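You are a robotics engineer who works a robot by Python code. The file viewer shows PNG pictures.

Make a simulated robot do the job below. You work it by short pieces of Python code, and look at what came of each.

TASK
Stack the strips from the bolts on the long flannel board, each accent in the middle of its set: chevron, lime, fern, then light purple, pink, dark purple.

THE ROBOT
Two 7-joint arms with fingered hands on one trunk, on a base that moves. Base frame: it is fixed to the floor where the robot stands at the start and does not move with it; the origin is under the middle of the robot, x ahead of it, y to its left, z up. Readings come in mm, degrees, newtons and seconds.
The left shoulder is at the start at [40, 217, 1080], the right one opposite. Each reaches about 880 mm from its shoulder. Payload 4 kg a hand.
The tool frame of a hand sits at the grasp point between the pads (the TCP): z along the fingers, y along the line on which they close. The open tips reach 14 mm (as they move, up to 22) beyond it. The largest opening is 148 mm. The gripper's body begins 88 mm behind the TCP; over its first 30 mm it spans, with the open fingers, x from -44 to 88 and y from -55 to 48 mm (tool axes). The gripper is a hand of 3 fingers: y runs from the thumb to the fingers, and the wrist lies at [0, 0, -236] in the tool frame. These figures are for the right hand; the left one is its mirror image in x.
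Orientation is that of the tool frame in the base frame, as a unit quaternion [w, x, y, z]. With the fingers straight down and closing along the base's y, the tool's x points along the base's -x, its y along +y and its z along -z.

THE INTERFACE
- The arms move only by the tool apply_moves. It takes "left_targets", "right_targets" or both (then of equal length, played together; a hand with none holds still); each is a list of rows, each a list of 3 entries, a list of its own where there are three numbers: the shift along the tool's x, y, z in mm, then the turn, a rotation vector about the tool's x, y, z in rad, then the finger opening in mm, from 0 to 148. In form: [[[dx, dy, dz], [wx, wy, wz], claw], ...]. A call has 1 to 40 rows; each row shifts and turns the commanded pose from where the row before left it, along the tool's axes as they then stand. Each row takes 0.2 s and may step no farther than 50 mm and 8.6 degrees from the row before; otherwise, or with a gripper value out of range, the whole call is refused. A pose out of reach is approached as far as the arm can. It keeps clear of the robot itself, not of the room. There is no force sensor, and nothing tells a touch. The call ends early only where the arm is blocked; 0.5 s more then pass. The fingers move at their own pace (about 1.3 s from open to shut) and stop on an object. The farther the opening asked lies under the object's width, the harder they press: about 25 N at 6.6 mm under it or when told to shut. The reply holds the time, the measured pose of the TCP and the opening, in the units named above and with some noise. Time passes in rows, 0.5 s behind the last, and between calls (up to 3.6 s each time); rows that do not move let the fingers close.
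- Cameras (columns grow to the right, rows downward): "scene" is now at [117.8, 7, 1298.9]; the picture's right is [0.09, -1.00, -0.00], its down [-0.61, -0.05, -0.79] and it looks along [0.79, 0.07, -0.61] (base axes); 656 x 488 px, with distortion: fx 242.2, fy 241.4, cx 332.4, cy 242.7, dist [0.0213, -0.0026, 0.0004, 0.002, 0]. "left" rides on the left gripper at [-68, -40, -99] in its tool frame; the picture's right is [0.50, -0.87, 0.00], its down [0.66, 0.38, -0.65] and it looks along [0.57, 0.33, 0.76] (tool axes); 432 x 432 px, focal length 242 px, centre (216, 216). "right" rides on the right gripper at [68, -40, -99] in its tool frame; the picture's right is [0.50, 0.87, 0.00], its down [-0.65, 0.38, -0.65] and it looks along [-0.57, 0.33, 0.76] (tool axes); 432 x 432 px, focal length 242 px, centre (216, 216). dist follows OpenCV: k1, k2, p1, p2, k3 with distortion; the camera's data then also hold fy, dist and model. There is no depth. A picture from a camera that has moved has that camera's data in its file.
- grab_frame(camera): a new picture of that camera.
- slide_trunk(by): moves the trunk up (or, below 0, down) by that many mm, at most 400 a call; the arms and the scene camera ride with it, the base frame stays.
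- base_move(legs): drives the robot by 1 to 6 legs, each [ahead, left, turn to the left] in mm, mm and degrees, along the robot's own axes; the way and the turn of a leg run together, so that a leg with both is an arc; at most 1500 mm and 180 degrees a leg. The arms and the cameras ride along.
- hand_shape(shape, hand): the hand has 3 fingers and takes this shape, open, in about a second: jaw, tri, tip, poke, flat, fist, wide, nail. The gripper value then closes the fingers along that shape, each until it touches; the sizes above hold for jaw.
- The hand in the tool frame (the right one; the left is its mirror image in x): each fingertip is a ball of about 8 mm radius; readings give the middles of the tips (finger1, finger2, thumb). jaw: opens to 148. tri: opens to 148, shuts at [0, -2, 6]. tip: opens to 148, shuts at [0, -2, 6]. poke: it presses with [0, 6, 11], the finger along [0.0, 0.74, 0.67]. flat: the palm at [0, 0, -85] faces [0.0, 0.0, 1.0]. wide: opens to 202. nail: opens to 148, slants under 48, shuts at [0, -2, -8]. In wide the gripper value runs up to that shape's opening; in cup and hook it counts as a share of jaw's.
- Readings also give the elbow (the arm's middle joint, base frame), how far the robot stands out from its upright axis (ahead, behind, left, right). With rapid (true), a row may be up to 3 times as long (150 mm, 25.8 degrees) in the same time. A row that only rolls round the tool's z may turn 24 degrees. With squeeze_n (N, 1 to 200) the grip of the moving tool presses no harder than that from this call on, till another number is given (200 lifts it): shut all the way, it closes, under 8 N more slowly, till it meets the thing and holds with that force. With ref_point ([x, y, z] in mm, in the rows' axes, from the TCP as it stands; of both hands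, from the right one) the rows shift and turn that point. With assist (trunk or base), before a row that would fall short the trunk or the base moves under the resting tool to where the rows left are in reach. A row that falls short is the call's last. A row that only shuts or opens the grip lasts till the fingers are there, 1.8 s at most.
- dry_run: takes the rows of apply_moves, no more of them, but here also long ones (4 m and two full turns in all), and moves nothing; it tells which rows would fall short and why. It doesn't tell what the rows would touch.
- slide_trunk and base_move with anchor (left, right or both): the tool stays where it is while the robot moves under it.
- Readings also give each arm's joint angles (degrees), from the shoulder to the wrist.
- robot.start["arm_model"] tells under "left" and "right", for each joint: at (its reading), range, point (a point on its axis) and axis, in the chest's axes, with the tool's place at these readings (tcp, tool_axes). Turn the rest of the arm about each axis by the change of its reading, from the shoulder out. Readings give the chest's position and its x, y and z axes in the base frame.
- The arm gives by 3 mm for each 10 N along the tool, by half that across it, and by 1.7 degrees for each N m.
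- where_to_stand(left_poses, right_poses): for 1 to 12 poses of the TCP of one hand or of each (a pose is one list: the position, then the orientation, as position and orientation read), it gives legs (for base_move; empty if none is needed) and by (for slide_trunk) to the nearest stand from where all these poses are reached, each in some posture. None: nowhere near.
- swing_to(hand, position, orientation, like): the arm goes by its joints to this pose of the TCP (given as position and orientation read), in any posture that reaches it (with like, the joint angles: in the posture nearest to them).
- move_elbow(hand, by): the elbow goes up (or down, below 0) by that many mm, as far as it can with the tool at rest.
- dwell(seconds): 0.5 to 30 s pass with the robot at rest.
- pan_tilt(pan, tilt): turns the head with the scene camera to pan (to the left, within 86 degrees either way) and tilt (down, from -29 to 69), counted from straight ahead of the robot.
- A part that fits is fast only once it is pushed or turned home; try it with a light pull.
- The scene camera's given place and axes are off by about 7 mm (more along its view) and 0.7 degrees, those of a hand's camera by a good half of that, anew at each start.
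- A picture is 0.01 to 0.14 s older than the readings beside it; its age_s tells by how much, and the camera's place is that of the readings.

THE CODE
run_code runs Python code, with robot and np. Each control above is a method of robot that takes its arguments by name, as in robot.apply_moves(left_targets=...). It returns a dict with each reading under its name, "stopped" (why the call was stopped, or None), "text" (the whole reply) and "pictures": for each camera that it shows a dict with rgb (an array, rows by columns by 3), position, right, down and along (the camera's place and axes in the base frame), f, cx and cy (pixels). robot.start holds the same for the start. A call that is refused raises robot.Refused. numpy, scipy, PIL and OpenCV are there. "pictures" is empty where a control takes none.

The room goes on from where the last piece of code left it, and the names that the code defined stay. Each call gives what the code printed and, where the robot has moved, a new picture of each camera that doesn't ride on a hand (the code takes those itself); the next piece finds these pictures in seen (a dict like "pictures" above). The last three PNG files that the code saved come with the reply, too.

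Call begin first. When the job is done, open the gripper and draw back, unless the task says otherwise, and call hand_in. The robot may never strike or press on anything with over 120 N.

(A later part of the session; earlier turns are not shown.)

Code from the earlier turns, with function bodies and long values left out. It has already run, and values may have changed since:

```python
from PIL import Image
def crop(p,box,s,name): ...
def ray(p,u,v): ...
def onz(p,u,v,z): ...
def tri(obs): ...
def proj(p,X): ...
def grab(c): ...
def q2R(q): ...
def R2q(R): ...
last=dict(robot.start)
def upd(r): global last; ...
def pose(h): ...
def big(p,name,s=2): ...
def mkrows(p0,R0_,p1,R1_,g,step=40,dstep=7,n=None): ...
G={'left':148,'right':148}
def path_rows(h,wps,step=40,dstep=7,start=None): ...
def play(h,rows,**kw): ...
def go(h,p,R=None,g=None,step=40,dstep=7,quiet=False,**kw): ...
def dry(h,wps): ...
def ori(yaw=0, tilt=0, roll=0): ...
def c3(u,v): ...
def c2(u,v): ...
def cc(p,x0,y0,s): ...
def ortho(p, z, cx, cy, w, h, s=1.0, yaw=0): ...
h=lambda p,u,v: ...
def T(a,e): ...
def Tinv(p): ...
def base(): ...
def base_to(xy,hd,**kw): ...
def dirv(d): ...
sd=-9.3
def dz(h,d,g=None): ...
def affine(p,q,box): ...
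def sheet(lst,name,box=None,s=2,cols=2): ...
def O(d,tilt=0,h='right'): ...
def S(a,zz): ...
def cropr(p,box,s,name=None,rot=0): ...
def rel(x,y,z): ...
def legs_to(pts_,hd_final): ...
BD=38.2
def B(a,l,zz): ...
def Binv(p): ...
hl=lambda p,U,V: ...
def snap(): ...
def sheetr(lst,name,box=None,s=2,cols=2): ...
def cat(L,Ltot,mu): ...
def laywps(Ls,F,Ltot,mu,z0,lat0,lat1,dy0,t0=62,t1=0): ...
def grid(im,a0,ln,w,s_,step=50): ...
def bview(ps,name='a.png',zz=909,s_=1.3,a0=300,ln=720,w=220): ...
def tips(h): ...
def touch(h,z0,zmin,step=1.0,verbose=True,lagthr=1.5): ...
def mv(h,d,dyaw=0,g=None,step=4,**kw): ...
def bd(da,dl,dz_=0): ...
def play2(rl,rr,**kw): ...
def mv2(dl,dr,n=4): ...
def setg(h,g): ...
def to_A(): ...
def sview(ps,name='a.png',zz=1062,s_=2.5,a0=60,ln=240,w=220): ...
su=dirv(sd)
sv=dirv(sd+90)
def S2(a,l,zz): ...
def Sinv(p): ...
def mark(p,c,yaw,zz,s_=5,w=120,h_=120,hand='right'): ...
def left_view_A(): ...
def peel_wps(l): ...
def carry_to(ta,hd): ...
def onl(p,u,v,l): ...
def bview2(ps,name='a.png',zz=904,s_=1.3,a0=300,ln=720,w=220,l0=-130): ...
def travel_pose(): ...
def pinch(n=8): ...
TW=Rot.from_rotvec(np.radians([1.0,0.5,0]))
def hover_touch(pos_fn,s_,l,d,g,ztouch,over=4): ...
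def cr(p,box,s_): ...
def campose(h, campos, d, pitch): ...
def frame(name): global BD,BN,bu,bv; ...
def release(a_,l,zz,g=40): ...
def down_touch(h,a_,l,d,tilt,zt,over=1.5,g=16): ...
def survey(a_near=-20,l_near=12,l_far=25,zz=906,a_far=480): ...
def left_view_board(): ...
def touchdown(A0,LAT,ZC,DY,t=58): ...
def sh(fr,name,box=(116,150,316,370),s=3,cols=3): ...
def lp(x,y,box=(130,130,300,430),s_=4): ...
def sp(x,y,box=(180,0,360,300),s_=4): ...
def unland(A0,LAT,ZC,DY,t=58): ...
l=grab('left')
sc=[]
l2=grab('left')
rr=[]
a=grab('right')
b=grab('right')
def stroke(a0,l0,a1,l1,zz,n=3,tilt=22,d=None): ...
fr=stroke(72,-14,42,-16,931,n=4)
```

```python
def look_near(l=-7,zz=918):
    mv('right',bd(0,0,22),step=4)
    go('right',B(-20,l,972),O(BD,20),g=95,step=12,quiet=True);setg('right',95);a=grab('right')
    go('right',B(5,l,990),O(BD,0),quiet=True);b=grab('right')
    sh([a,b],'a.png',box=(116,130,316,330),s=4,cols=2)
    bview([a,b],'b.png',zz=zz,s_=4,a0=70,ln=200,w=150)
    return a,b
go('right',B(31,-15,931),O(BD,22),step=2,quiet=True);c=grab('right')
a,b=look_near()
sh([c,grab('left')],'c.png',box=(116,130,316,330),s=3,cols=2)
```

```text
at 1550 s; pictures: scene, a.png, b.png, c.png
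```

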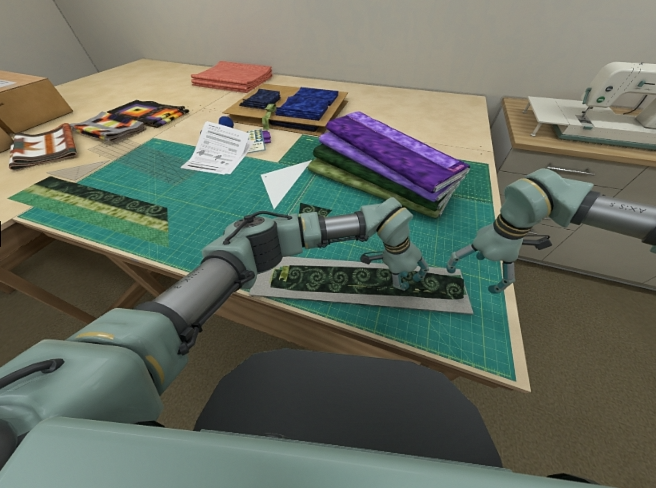

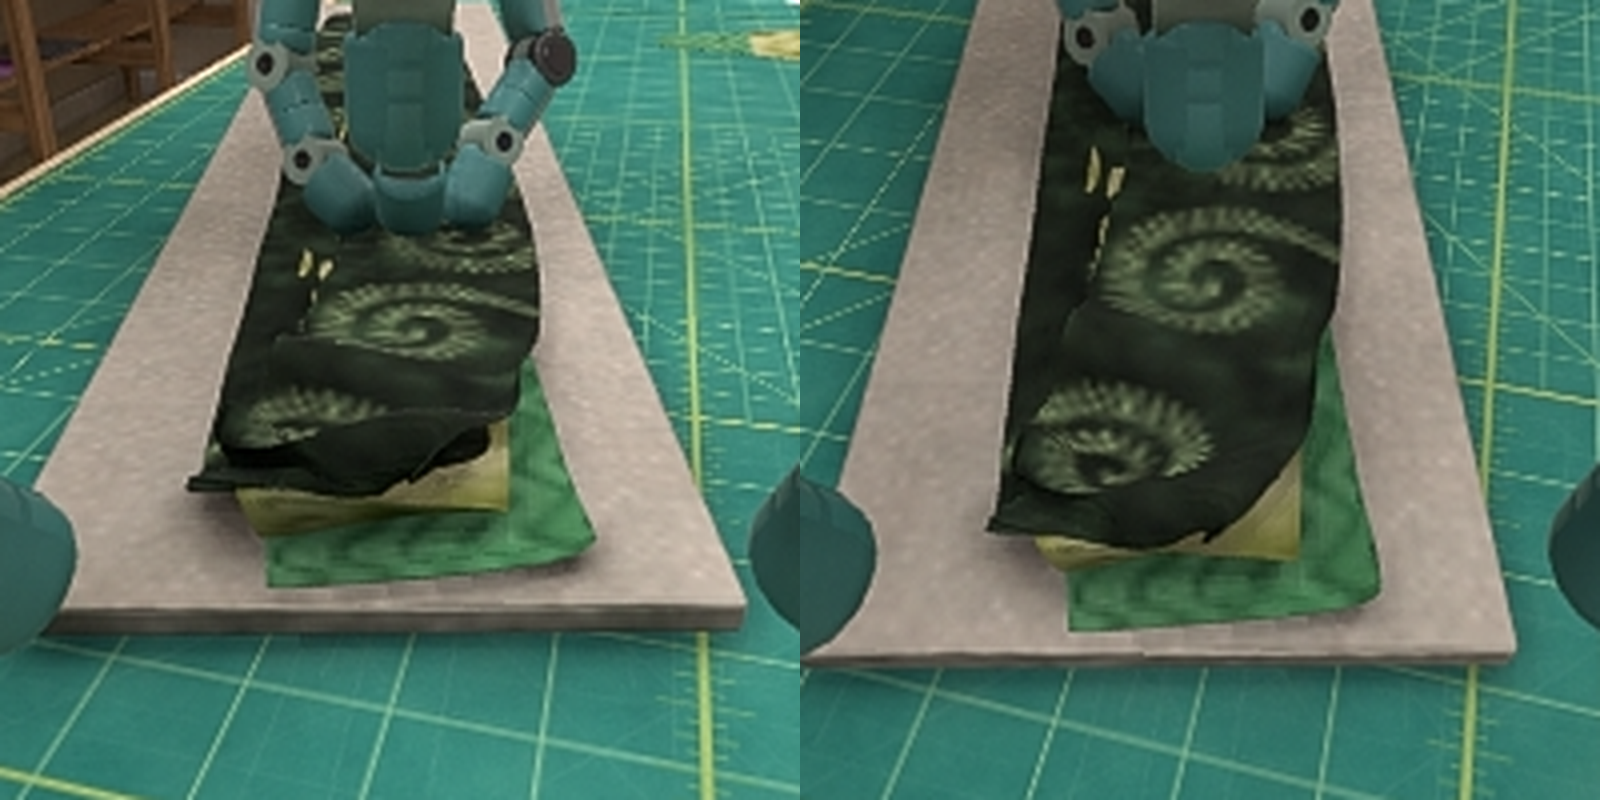

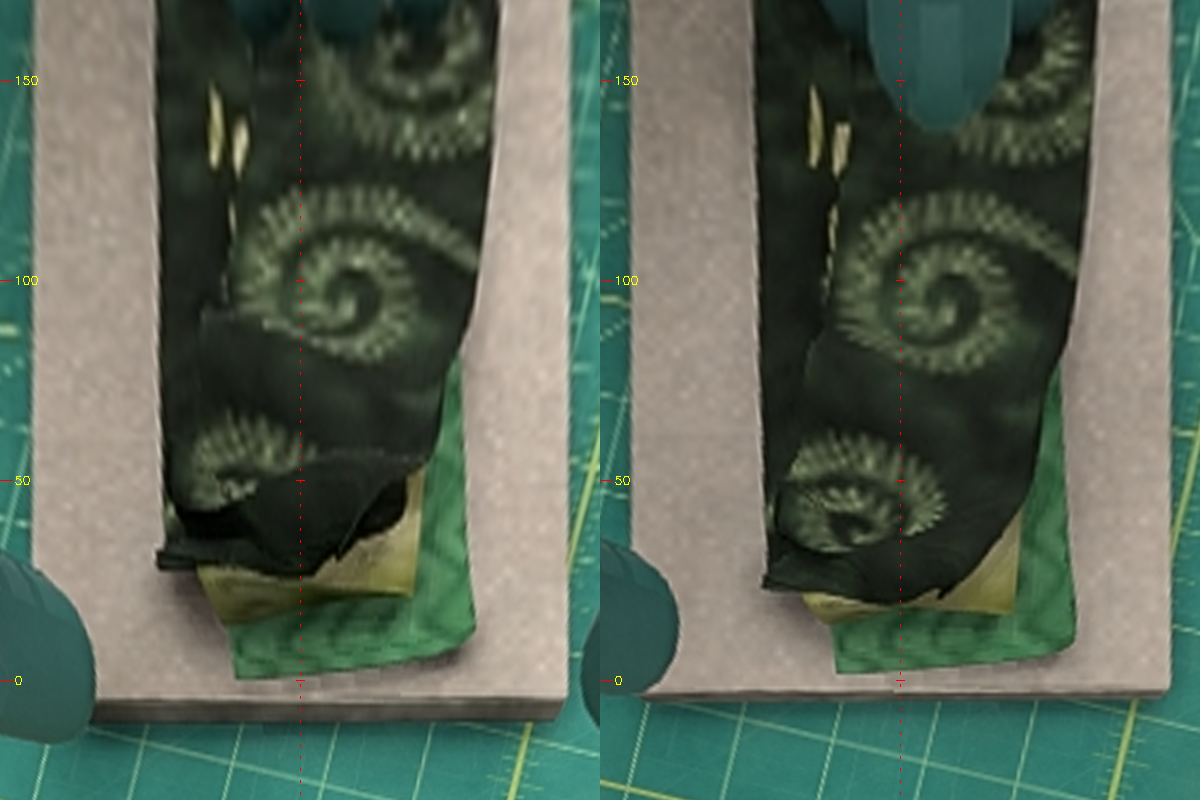

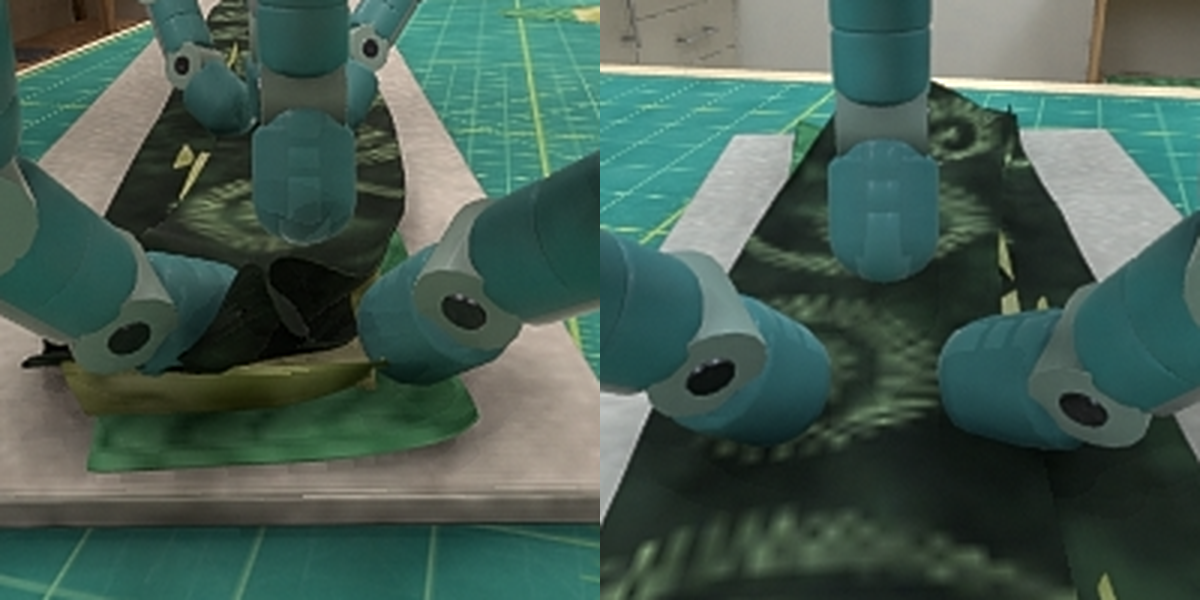

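```python
go('right',B(10,0,985),O(BD,22),g=18,quiet=True);setg('right',18)
fr=stroke(35,3,30,-5,932,n=2)
a,b=look_near()
sh(fr,'c.png',box=(116,150,316,350),s=2.5,cols=4)
```

```text
[ 36.1   3.2 931.9]
[ 31.9   0.3 931.7]
[ 28.6  -5.4 931.8]
at 1563 s; pictures: scene, a.png, b.png, c.png
```

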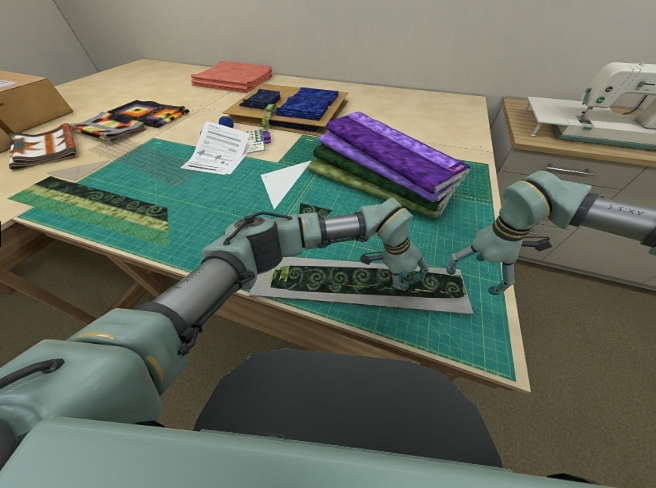

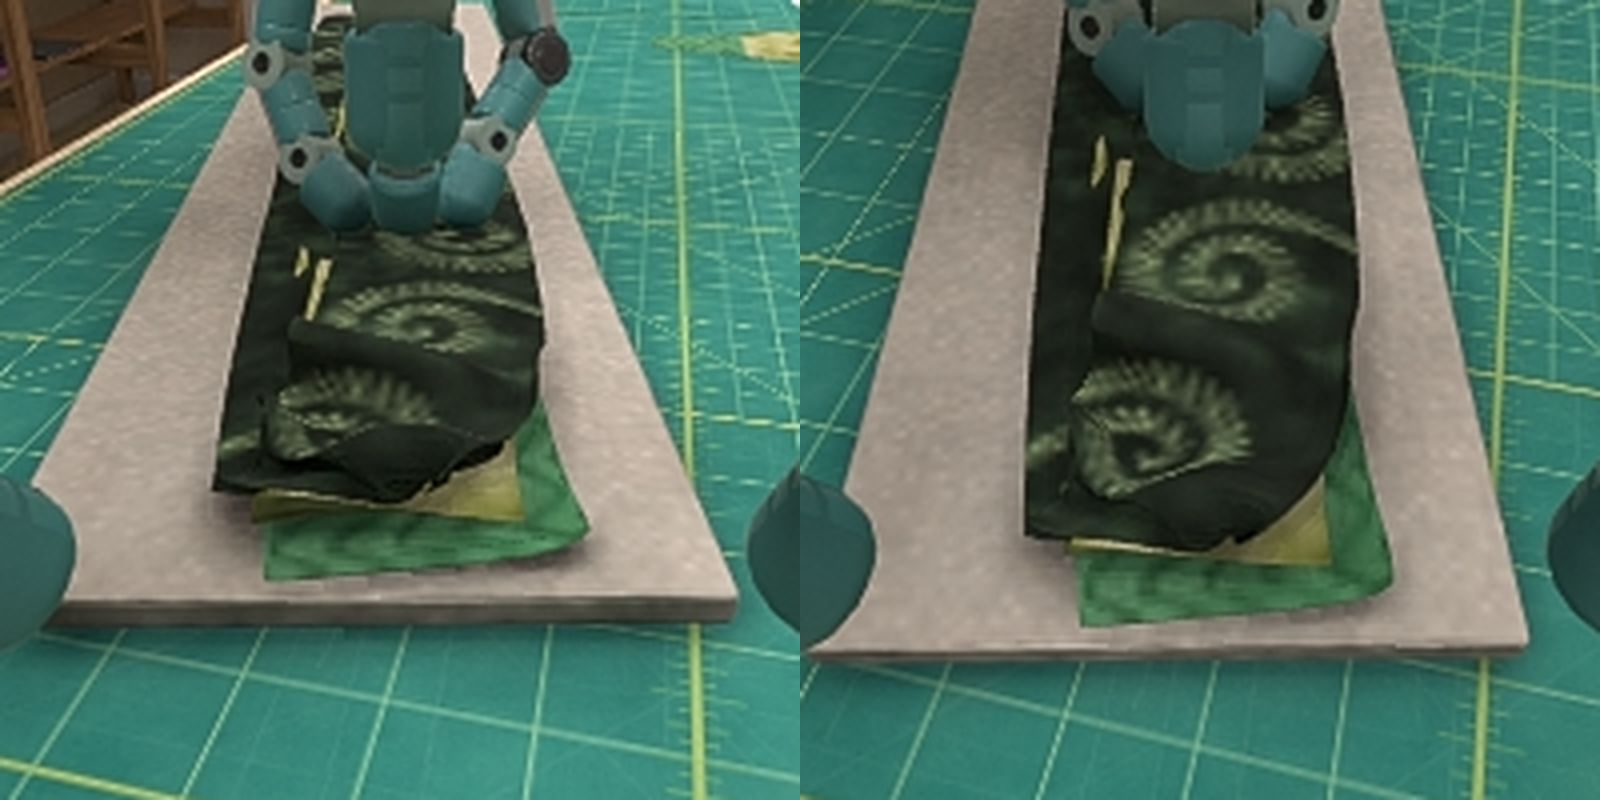

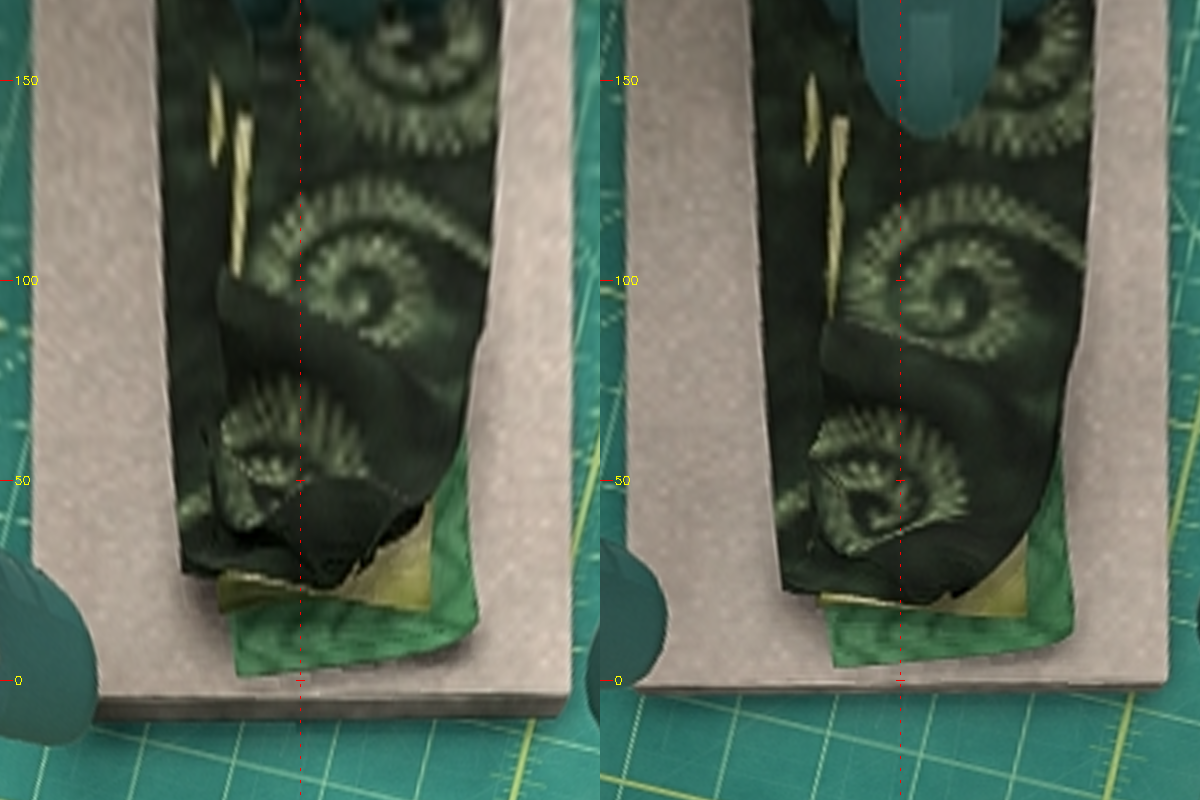

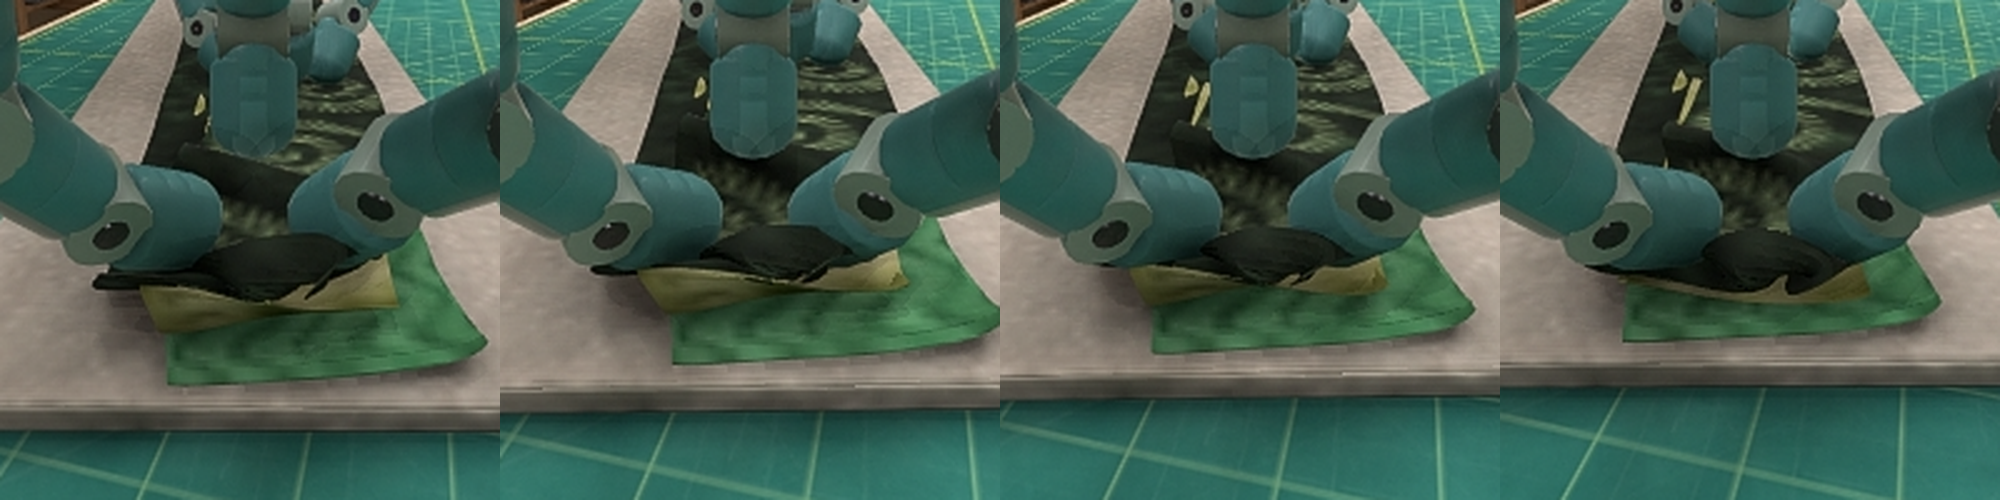

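```python
mv('left',[0,0,14],step=3);mv('left',[0,0,60],step=15)
go('left',B(530,25,1090),O(BD+190,5,'left'),g=120,quiet=True);setg('left',120);l=grab('left')
go('right',B(-20,-7,1000),O(BD,10),g=120,quiet=True);a=grab('right')
bview([l,a,grab('scene')],'c.png',zz=912)
travel_pose()
to_A()
left_view_A()
print(pose('right'),last['trunk travel left (down, up)'])
```

```text
base [  94.6 -192.6   24.7] [-318.4  174.2] None [-475.0, 31.0]
(array([ 607.3, -231. , 1250.5]), Rotation.from_matrix(array([[-1. , -0.1,  0.1],
                            [-0.1,  1. ,  0. ],
                            [-0.1,  0. , -1. ]]))) [-475.0, 31.0]
at 1592 s; pictures: scene, c.png
```

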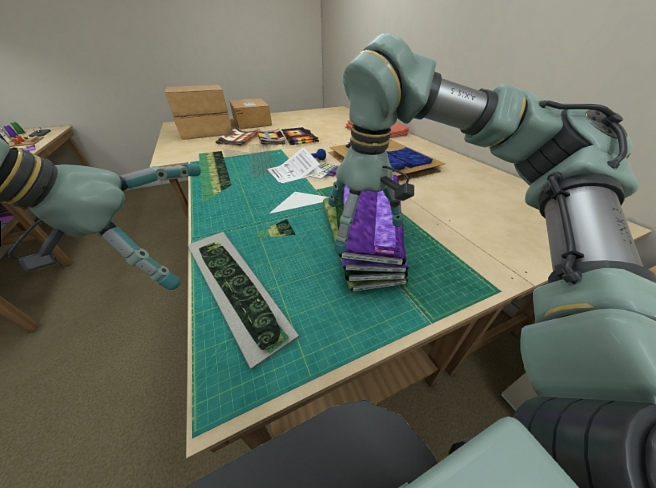

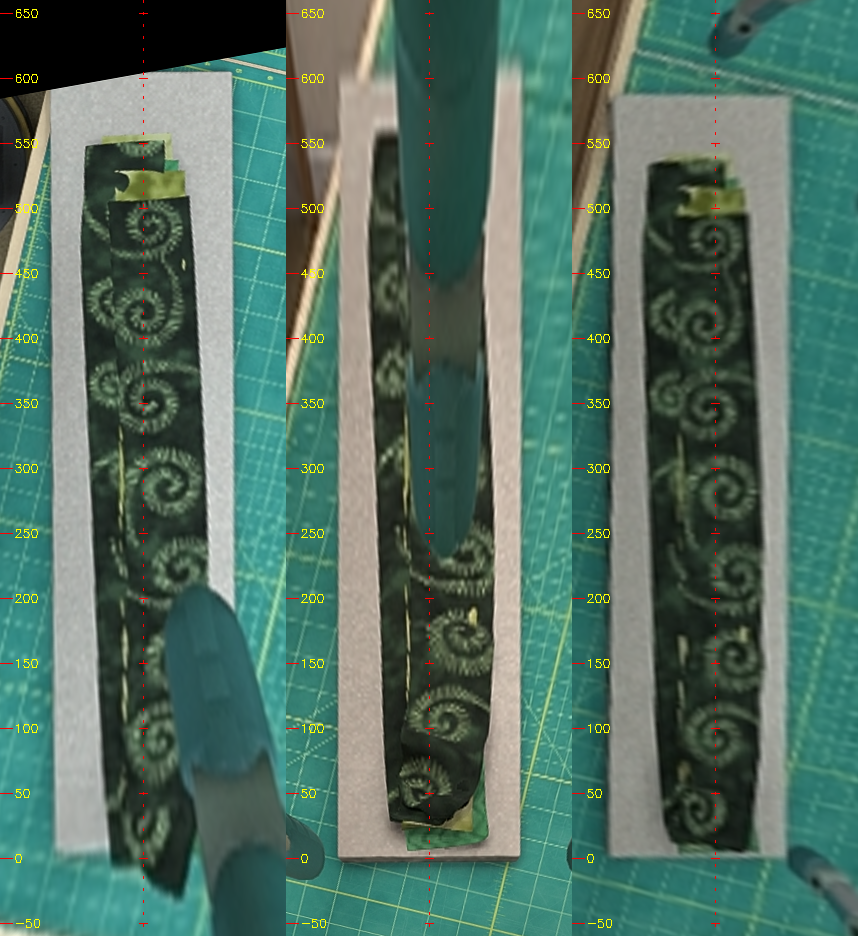

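```python
go('right',S2(0,-72,1180),O(sd,0),g=110,quiet=True)
go('right',S2(0,-72,1125),O(sd,0),step=15,quiet=True);a=grab('right')
go('right',S2(-45,-72,1095),O(sd,25),step=15,quiet=True);b=grab('right')
sh([a,b],'a.png',box=(116,130,316,330),s=4,cols=2)
def sview2(ps,name='a.png',zz=1059,s_=4,a0=40,ln=180,w=150,l0=-72):
    c=S2(a0,l0,0)
    im=np.hstack([grid(ortho(p,zz,c[0],c[1],w,ln,s_,sd),a0,ln,w,s_) for p in ps]);Image.fromarray(im).save(name)
sview2([a,b],'b.png')
big(grab('left'),'c.png',2)
```

```text
at 1597 s; pictures: scene, a.png, b.png, c.png
```

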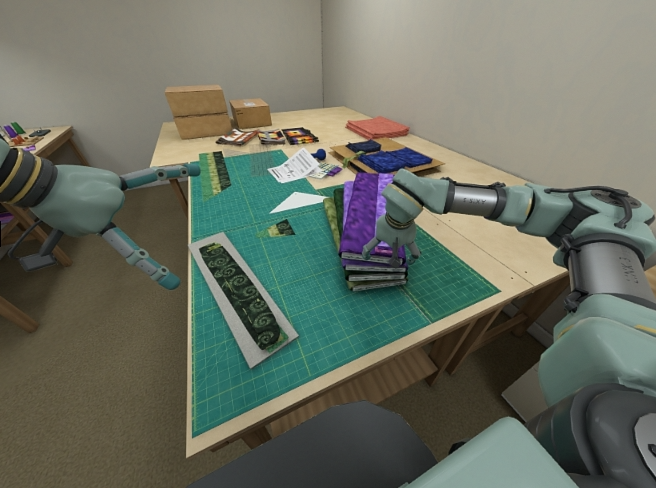

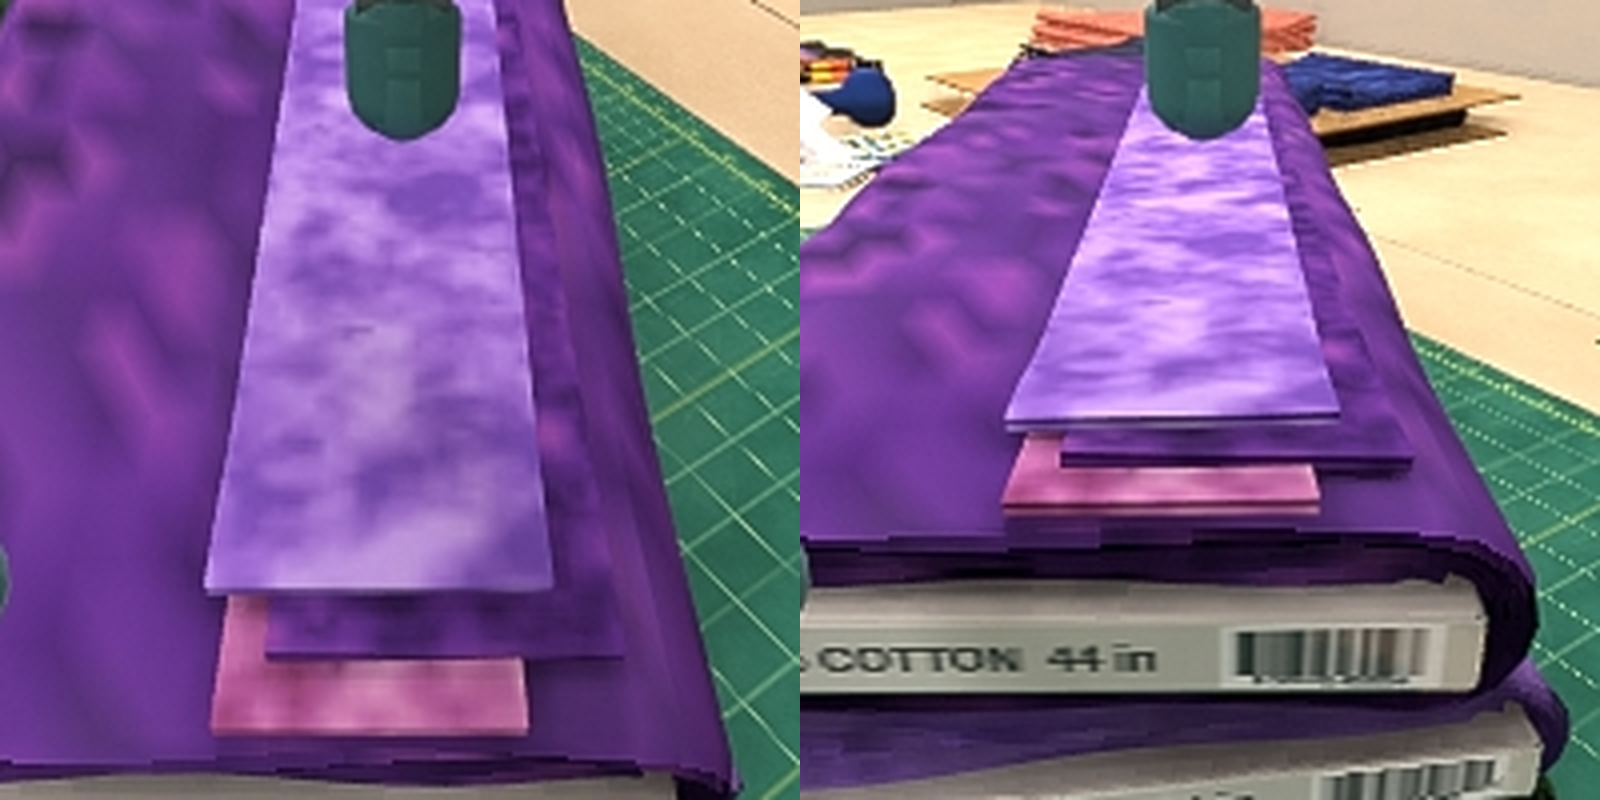

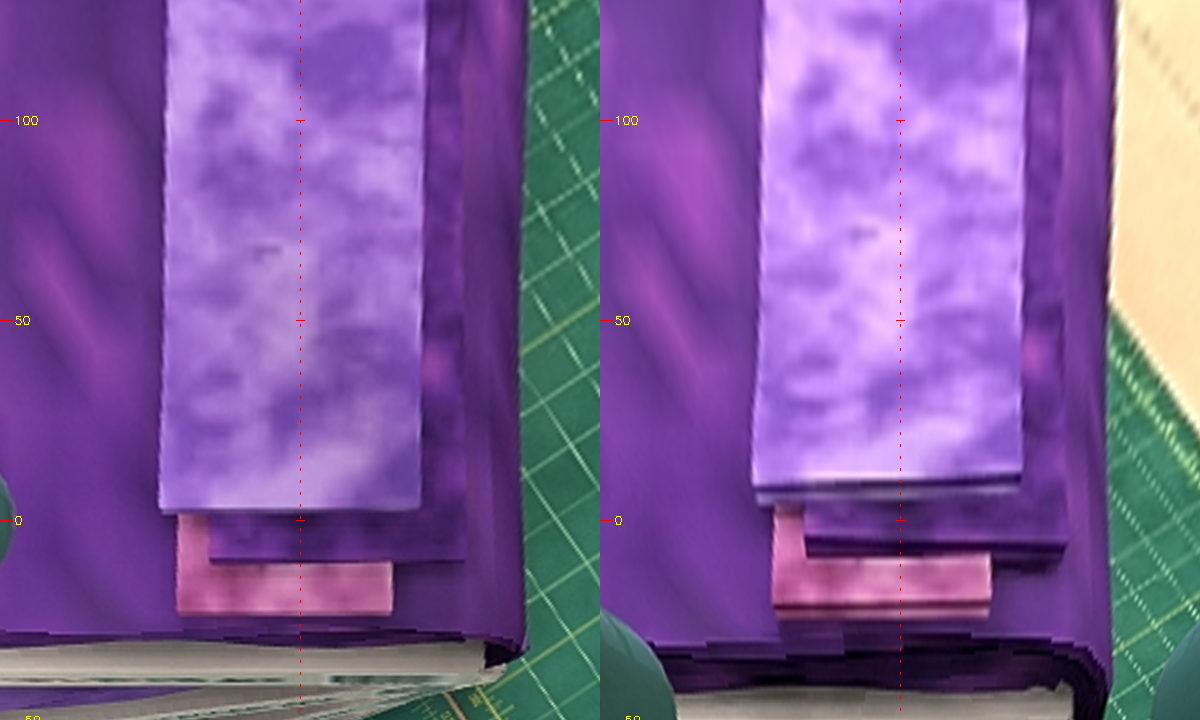

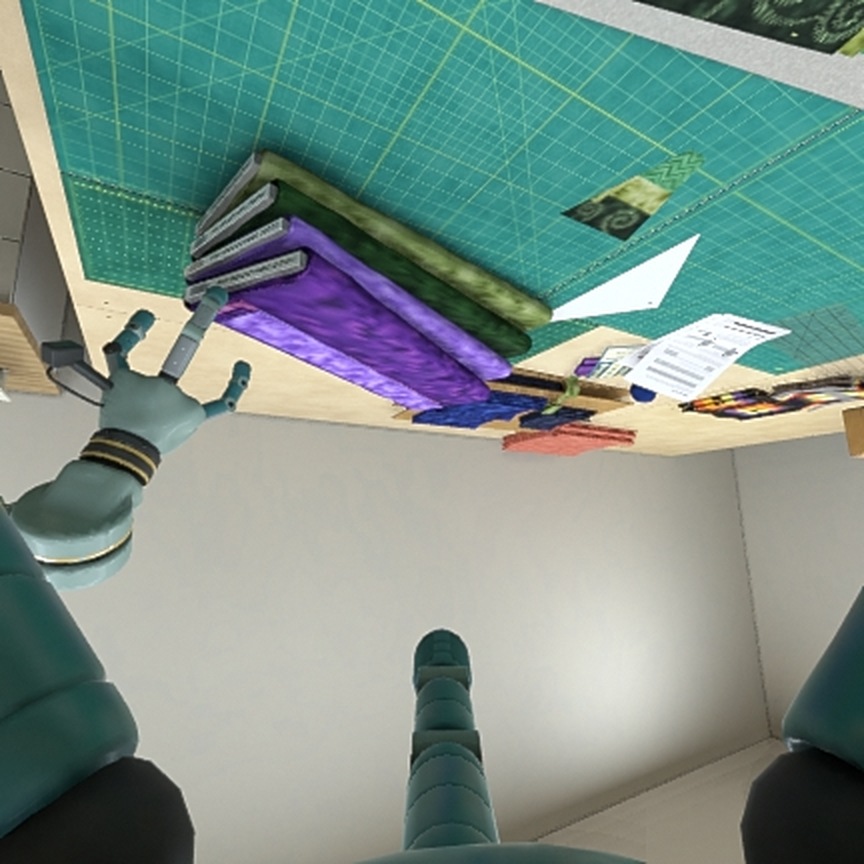

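```python
R=O(sd-0.5,-2)*TW
go('right',S2(8,-68,1115),R,g=40,step=15,quiet=True);setg('right',40)
go('right',S2(8,-68,1088),R,step=6,quiet=True);a=grab('right')
go('right',S2(8,-68,1078),R,step=3);b=grab('right')
print([Sinv(t) for t in tips('right')])
sh([a,b],'a.png',box=(116,130,316,330),s=4,cols=2)
```

```text
right at [ 764.  -341.9 1078.1] err [-0.  -0.9  0.1] ang 0.7 open 41.0
[array([  -5.2,  -44.7, 1071.8]), array([  35. ,  -70. , 1071.6]), array([  -6.6,  -93. , 1072.9])]
at 1602 s; pictures: scene, a.png
```

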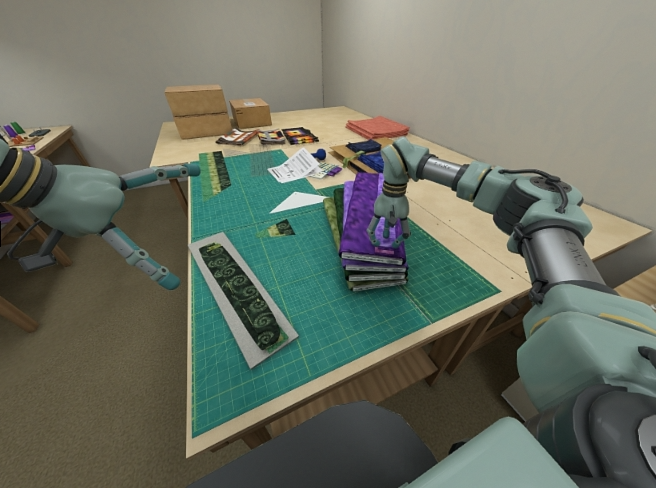

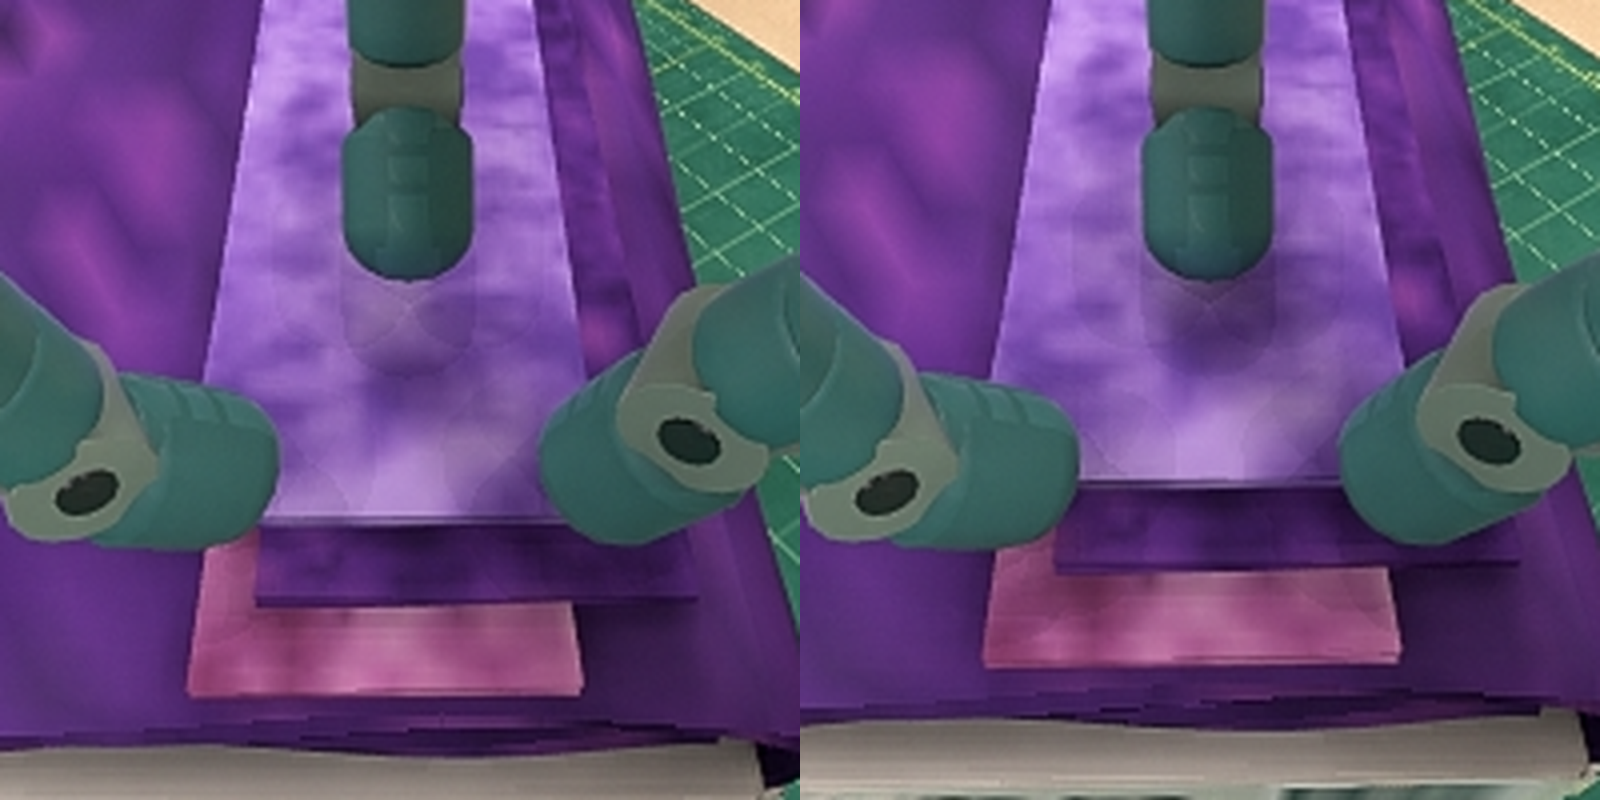

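```python
mv('right',[*(1.5*sv-0.5*su),0])
fr=[]
z=1078
for k in range(8):
    p0=grab('right');r=dz('right',-1);z-=1;p=grab('right');fr.append(p)
    try: sc=(affine(p0,p,(60,10,370,140))[0,0]-1)*100
    except Exception: sc=np.nan
    print(z,round(r['right_position'][2]-z,1),round(sc,2),r['right_opening'])
sh([fr[1],fr[3],fr[5],fr[7]],'a.png',box=(136,170,296,310),s=5,cols=2)
print([Sinv(t) for t in tips('right')])
```

```text
1077 0.3 -0.1 41.0
1076 -1.2 0.52 41.0
1075 0.6 0.44 41.0
1074 -0.6 0.86 41.0
1073 0.1 0.05 41.0
1072 1.0 0.02 41.0
1071 1.2 0.75 41.1
1070 2.1 0.12 40.9
[array([  -4.3,  -43.4, 1065.8]), array([  36.2,  -69.1, 1065.4]), array([  -5.6,  -91.7, 1066.8])]
at 1606 s; pictures: scene, a.png
```

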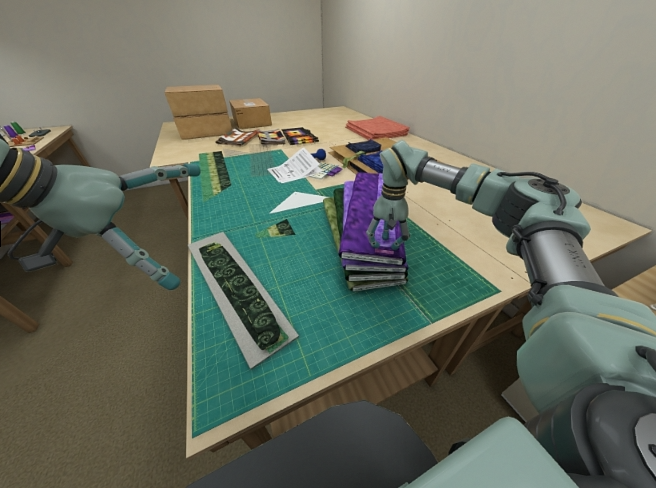

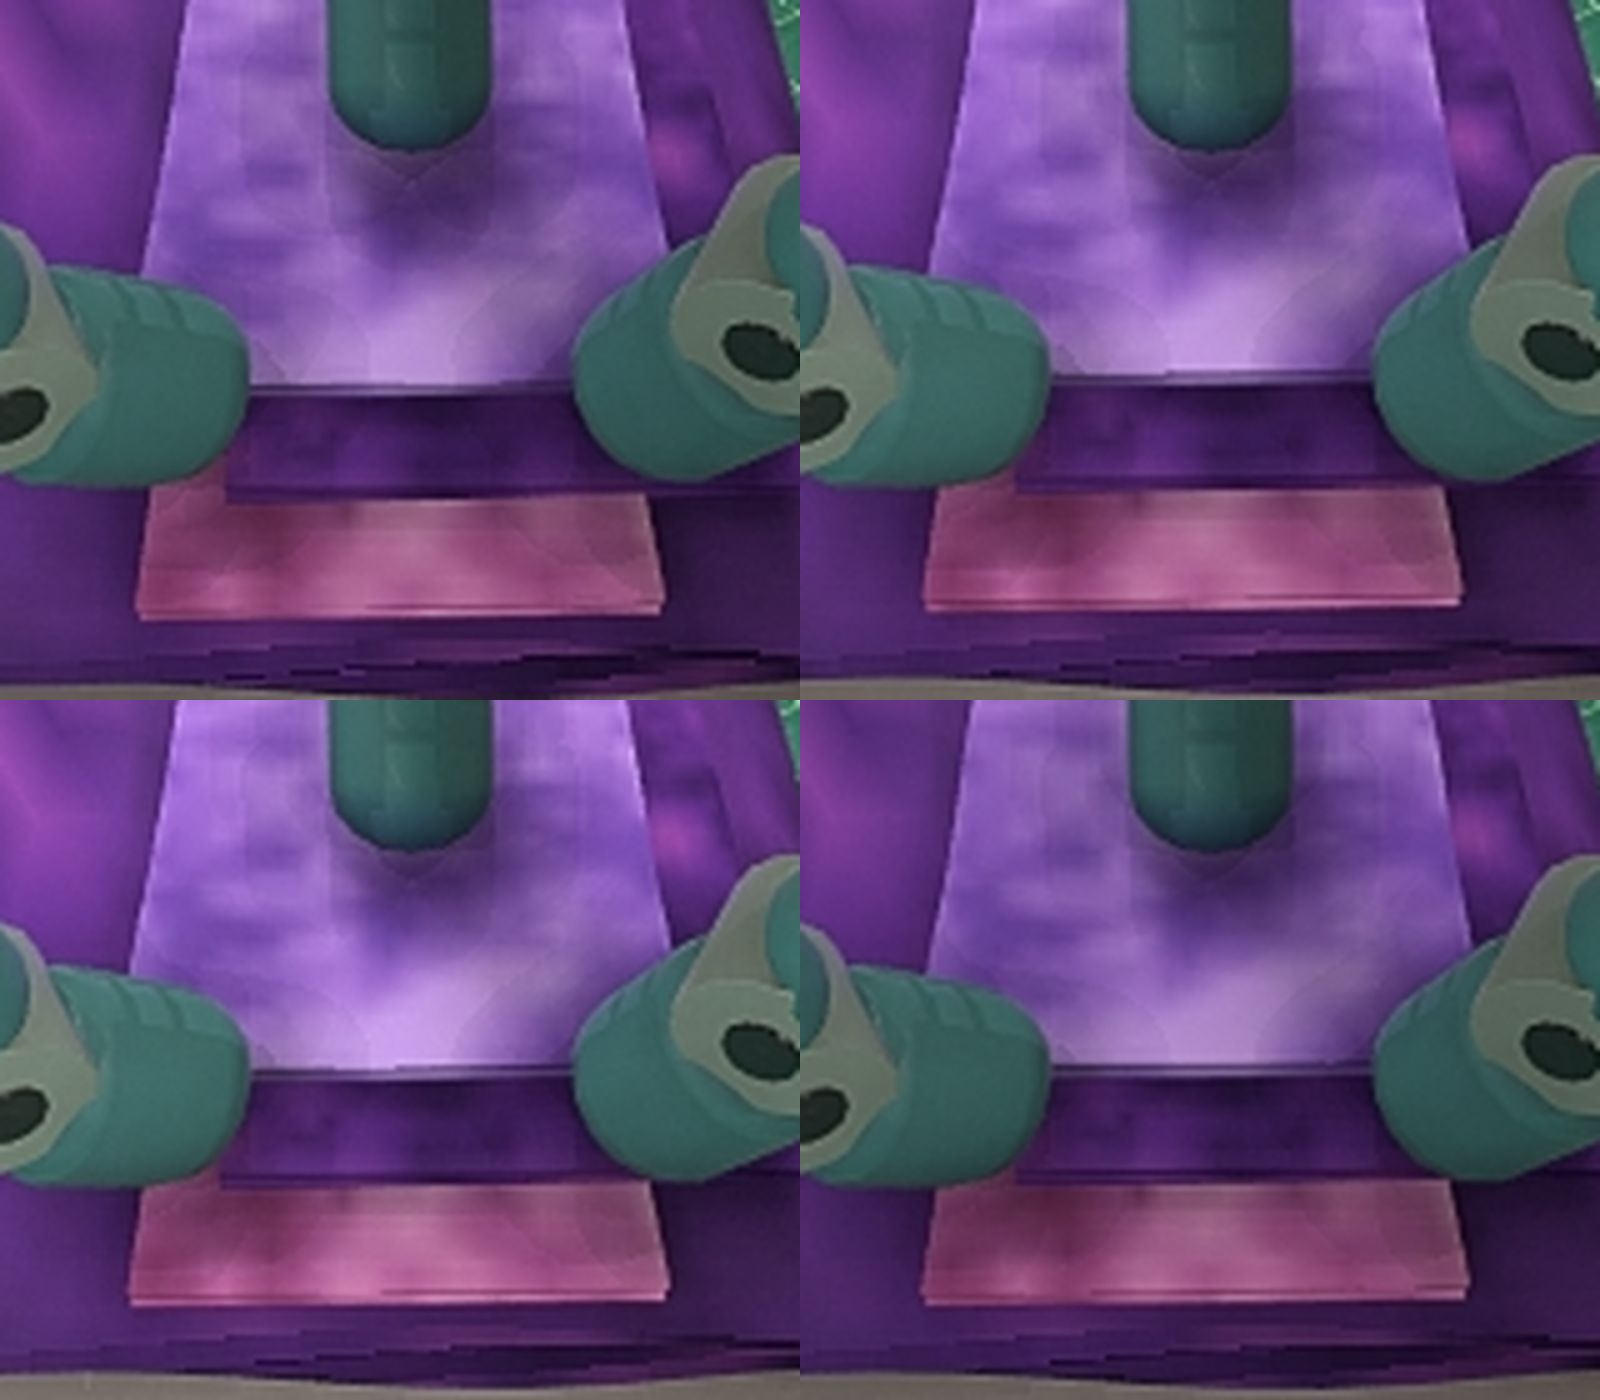

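```python
dz('right',-0.7)
fr=[]
for g in (32,24,16):
    r=play('right',[[[0,0,0],[0,0,0],g]]*2,squeeze_n=10);print(r['right_opening'],r['right_position']);fr.append(grab('right'))
sh(fr,'a.png',box=(136,150,296,310),s=4,cols=3)
crop(grab('left'),(60,120,160,200),9,'b.png')
```

```text
24.3 [762.9, -339.8, 1069.7]
23.5 [762.3, -339.7, 1070.6]
15.3 [762.9, -340.4, 1069.2]
at 1611 s; pictures: scene, a.png, b.png
```

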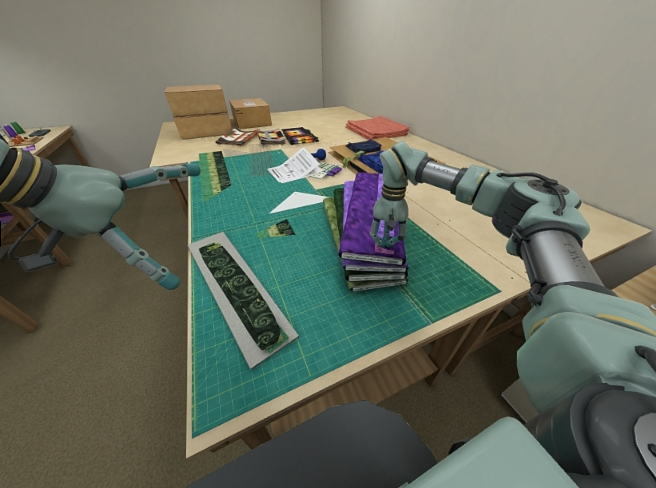

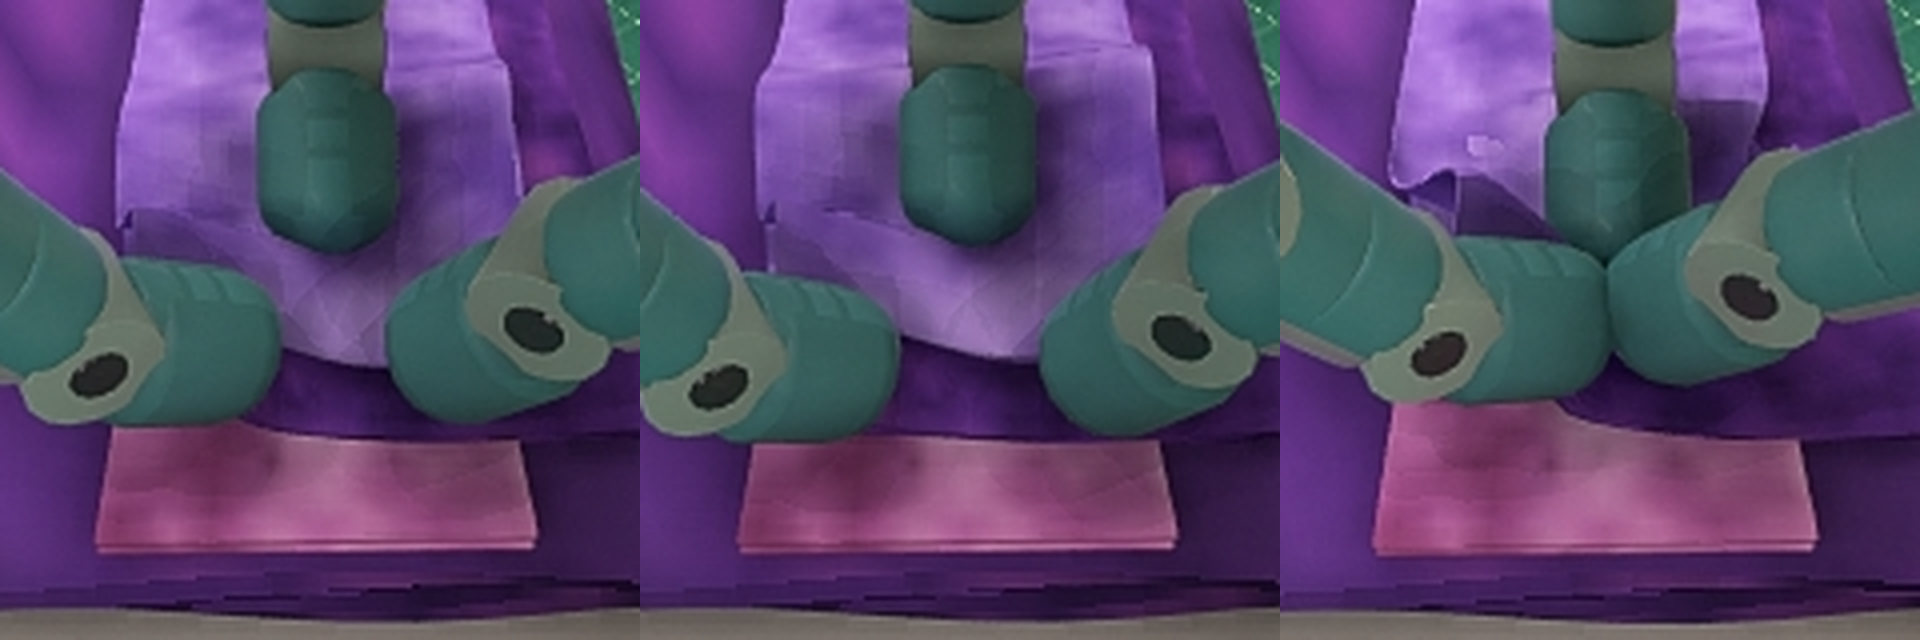

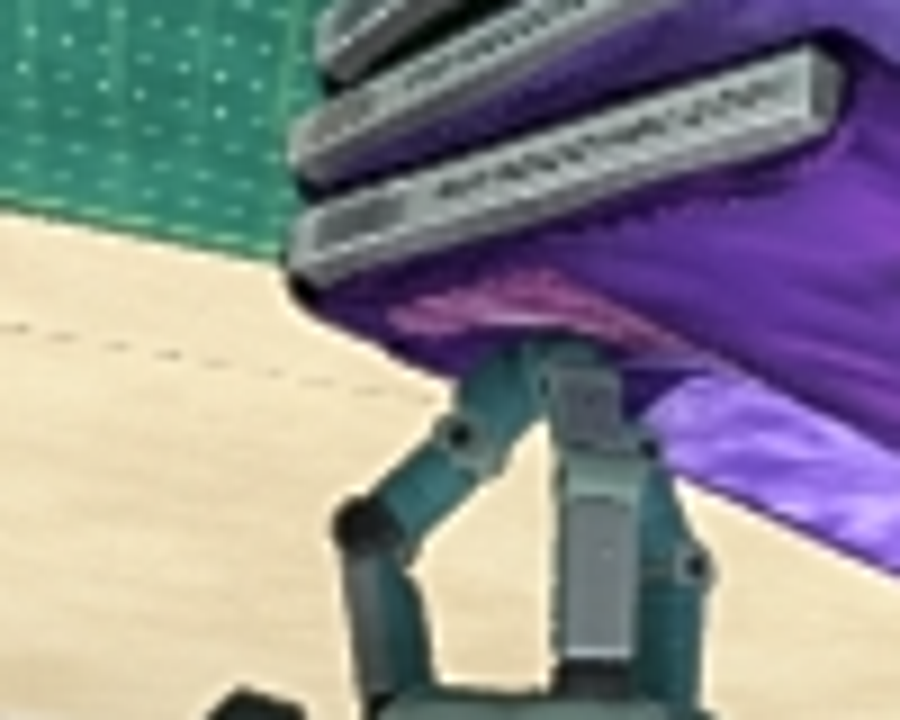

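```python
a=grab('right');r=upd(robot.dwell(seconds=0.5));print(r['right_opening'],r['right_fingertips'],r['right_position']);b=grab('right')
sh([a,b],'a.png',box=(136,150,296,310),s=5,cols=2)
```

```text
13.0 [[9.4, 5.7, 4.0], [-9.6, 5.0, 3.7], [0.3, -11.7, 5.1]] [762.7, -340.3, 1069.4]
at 1611 s; pictures: scene, a.png
```

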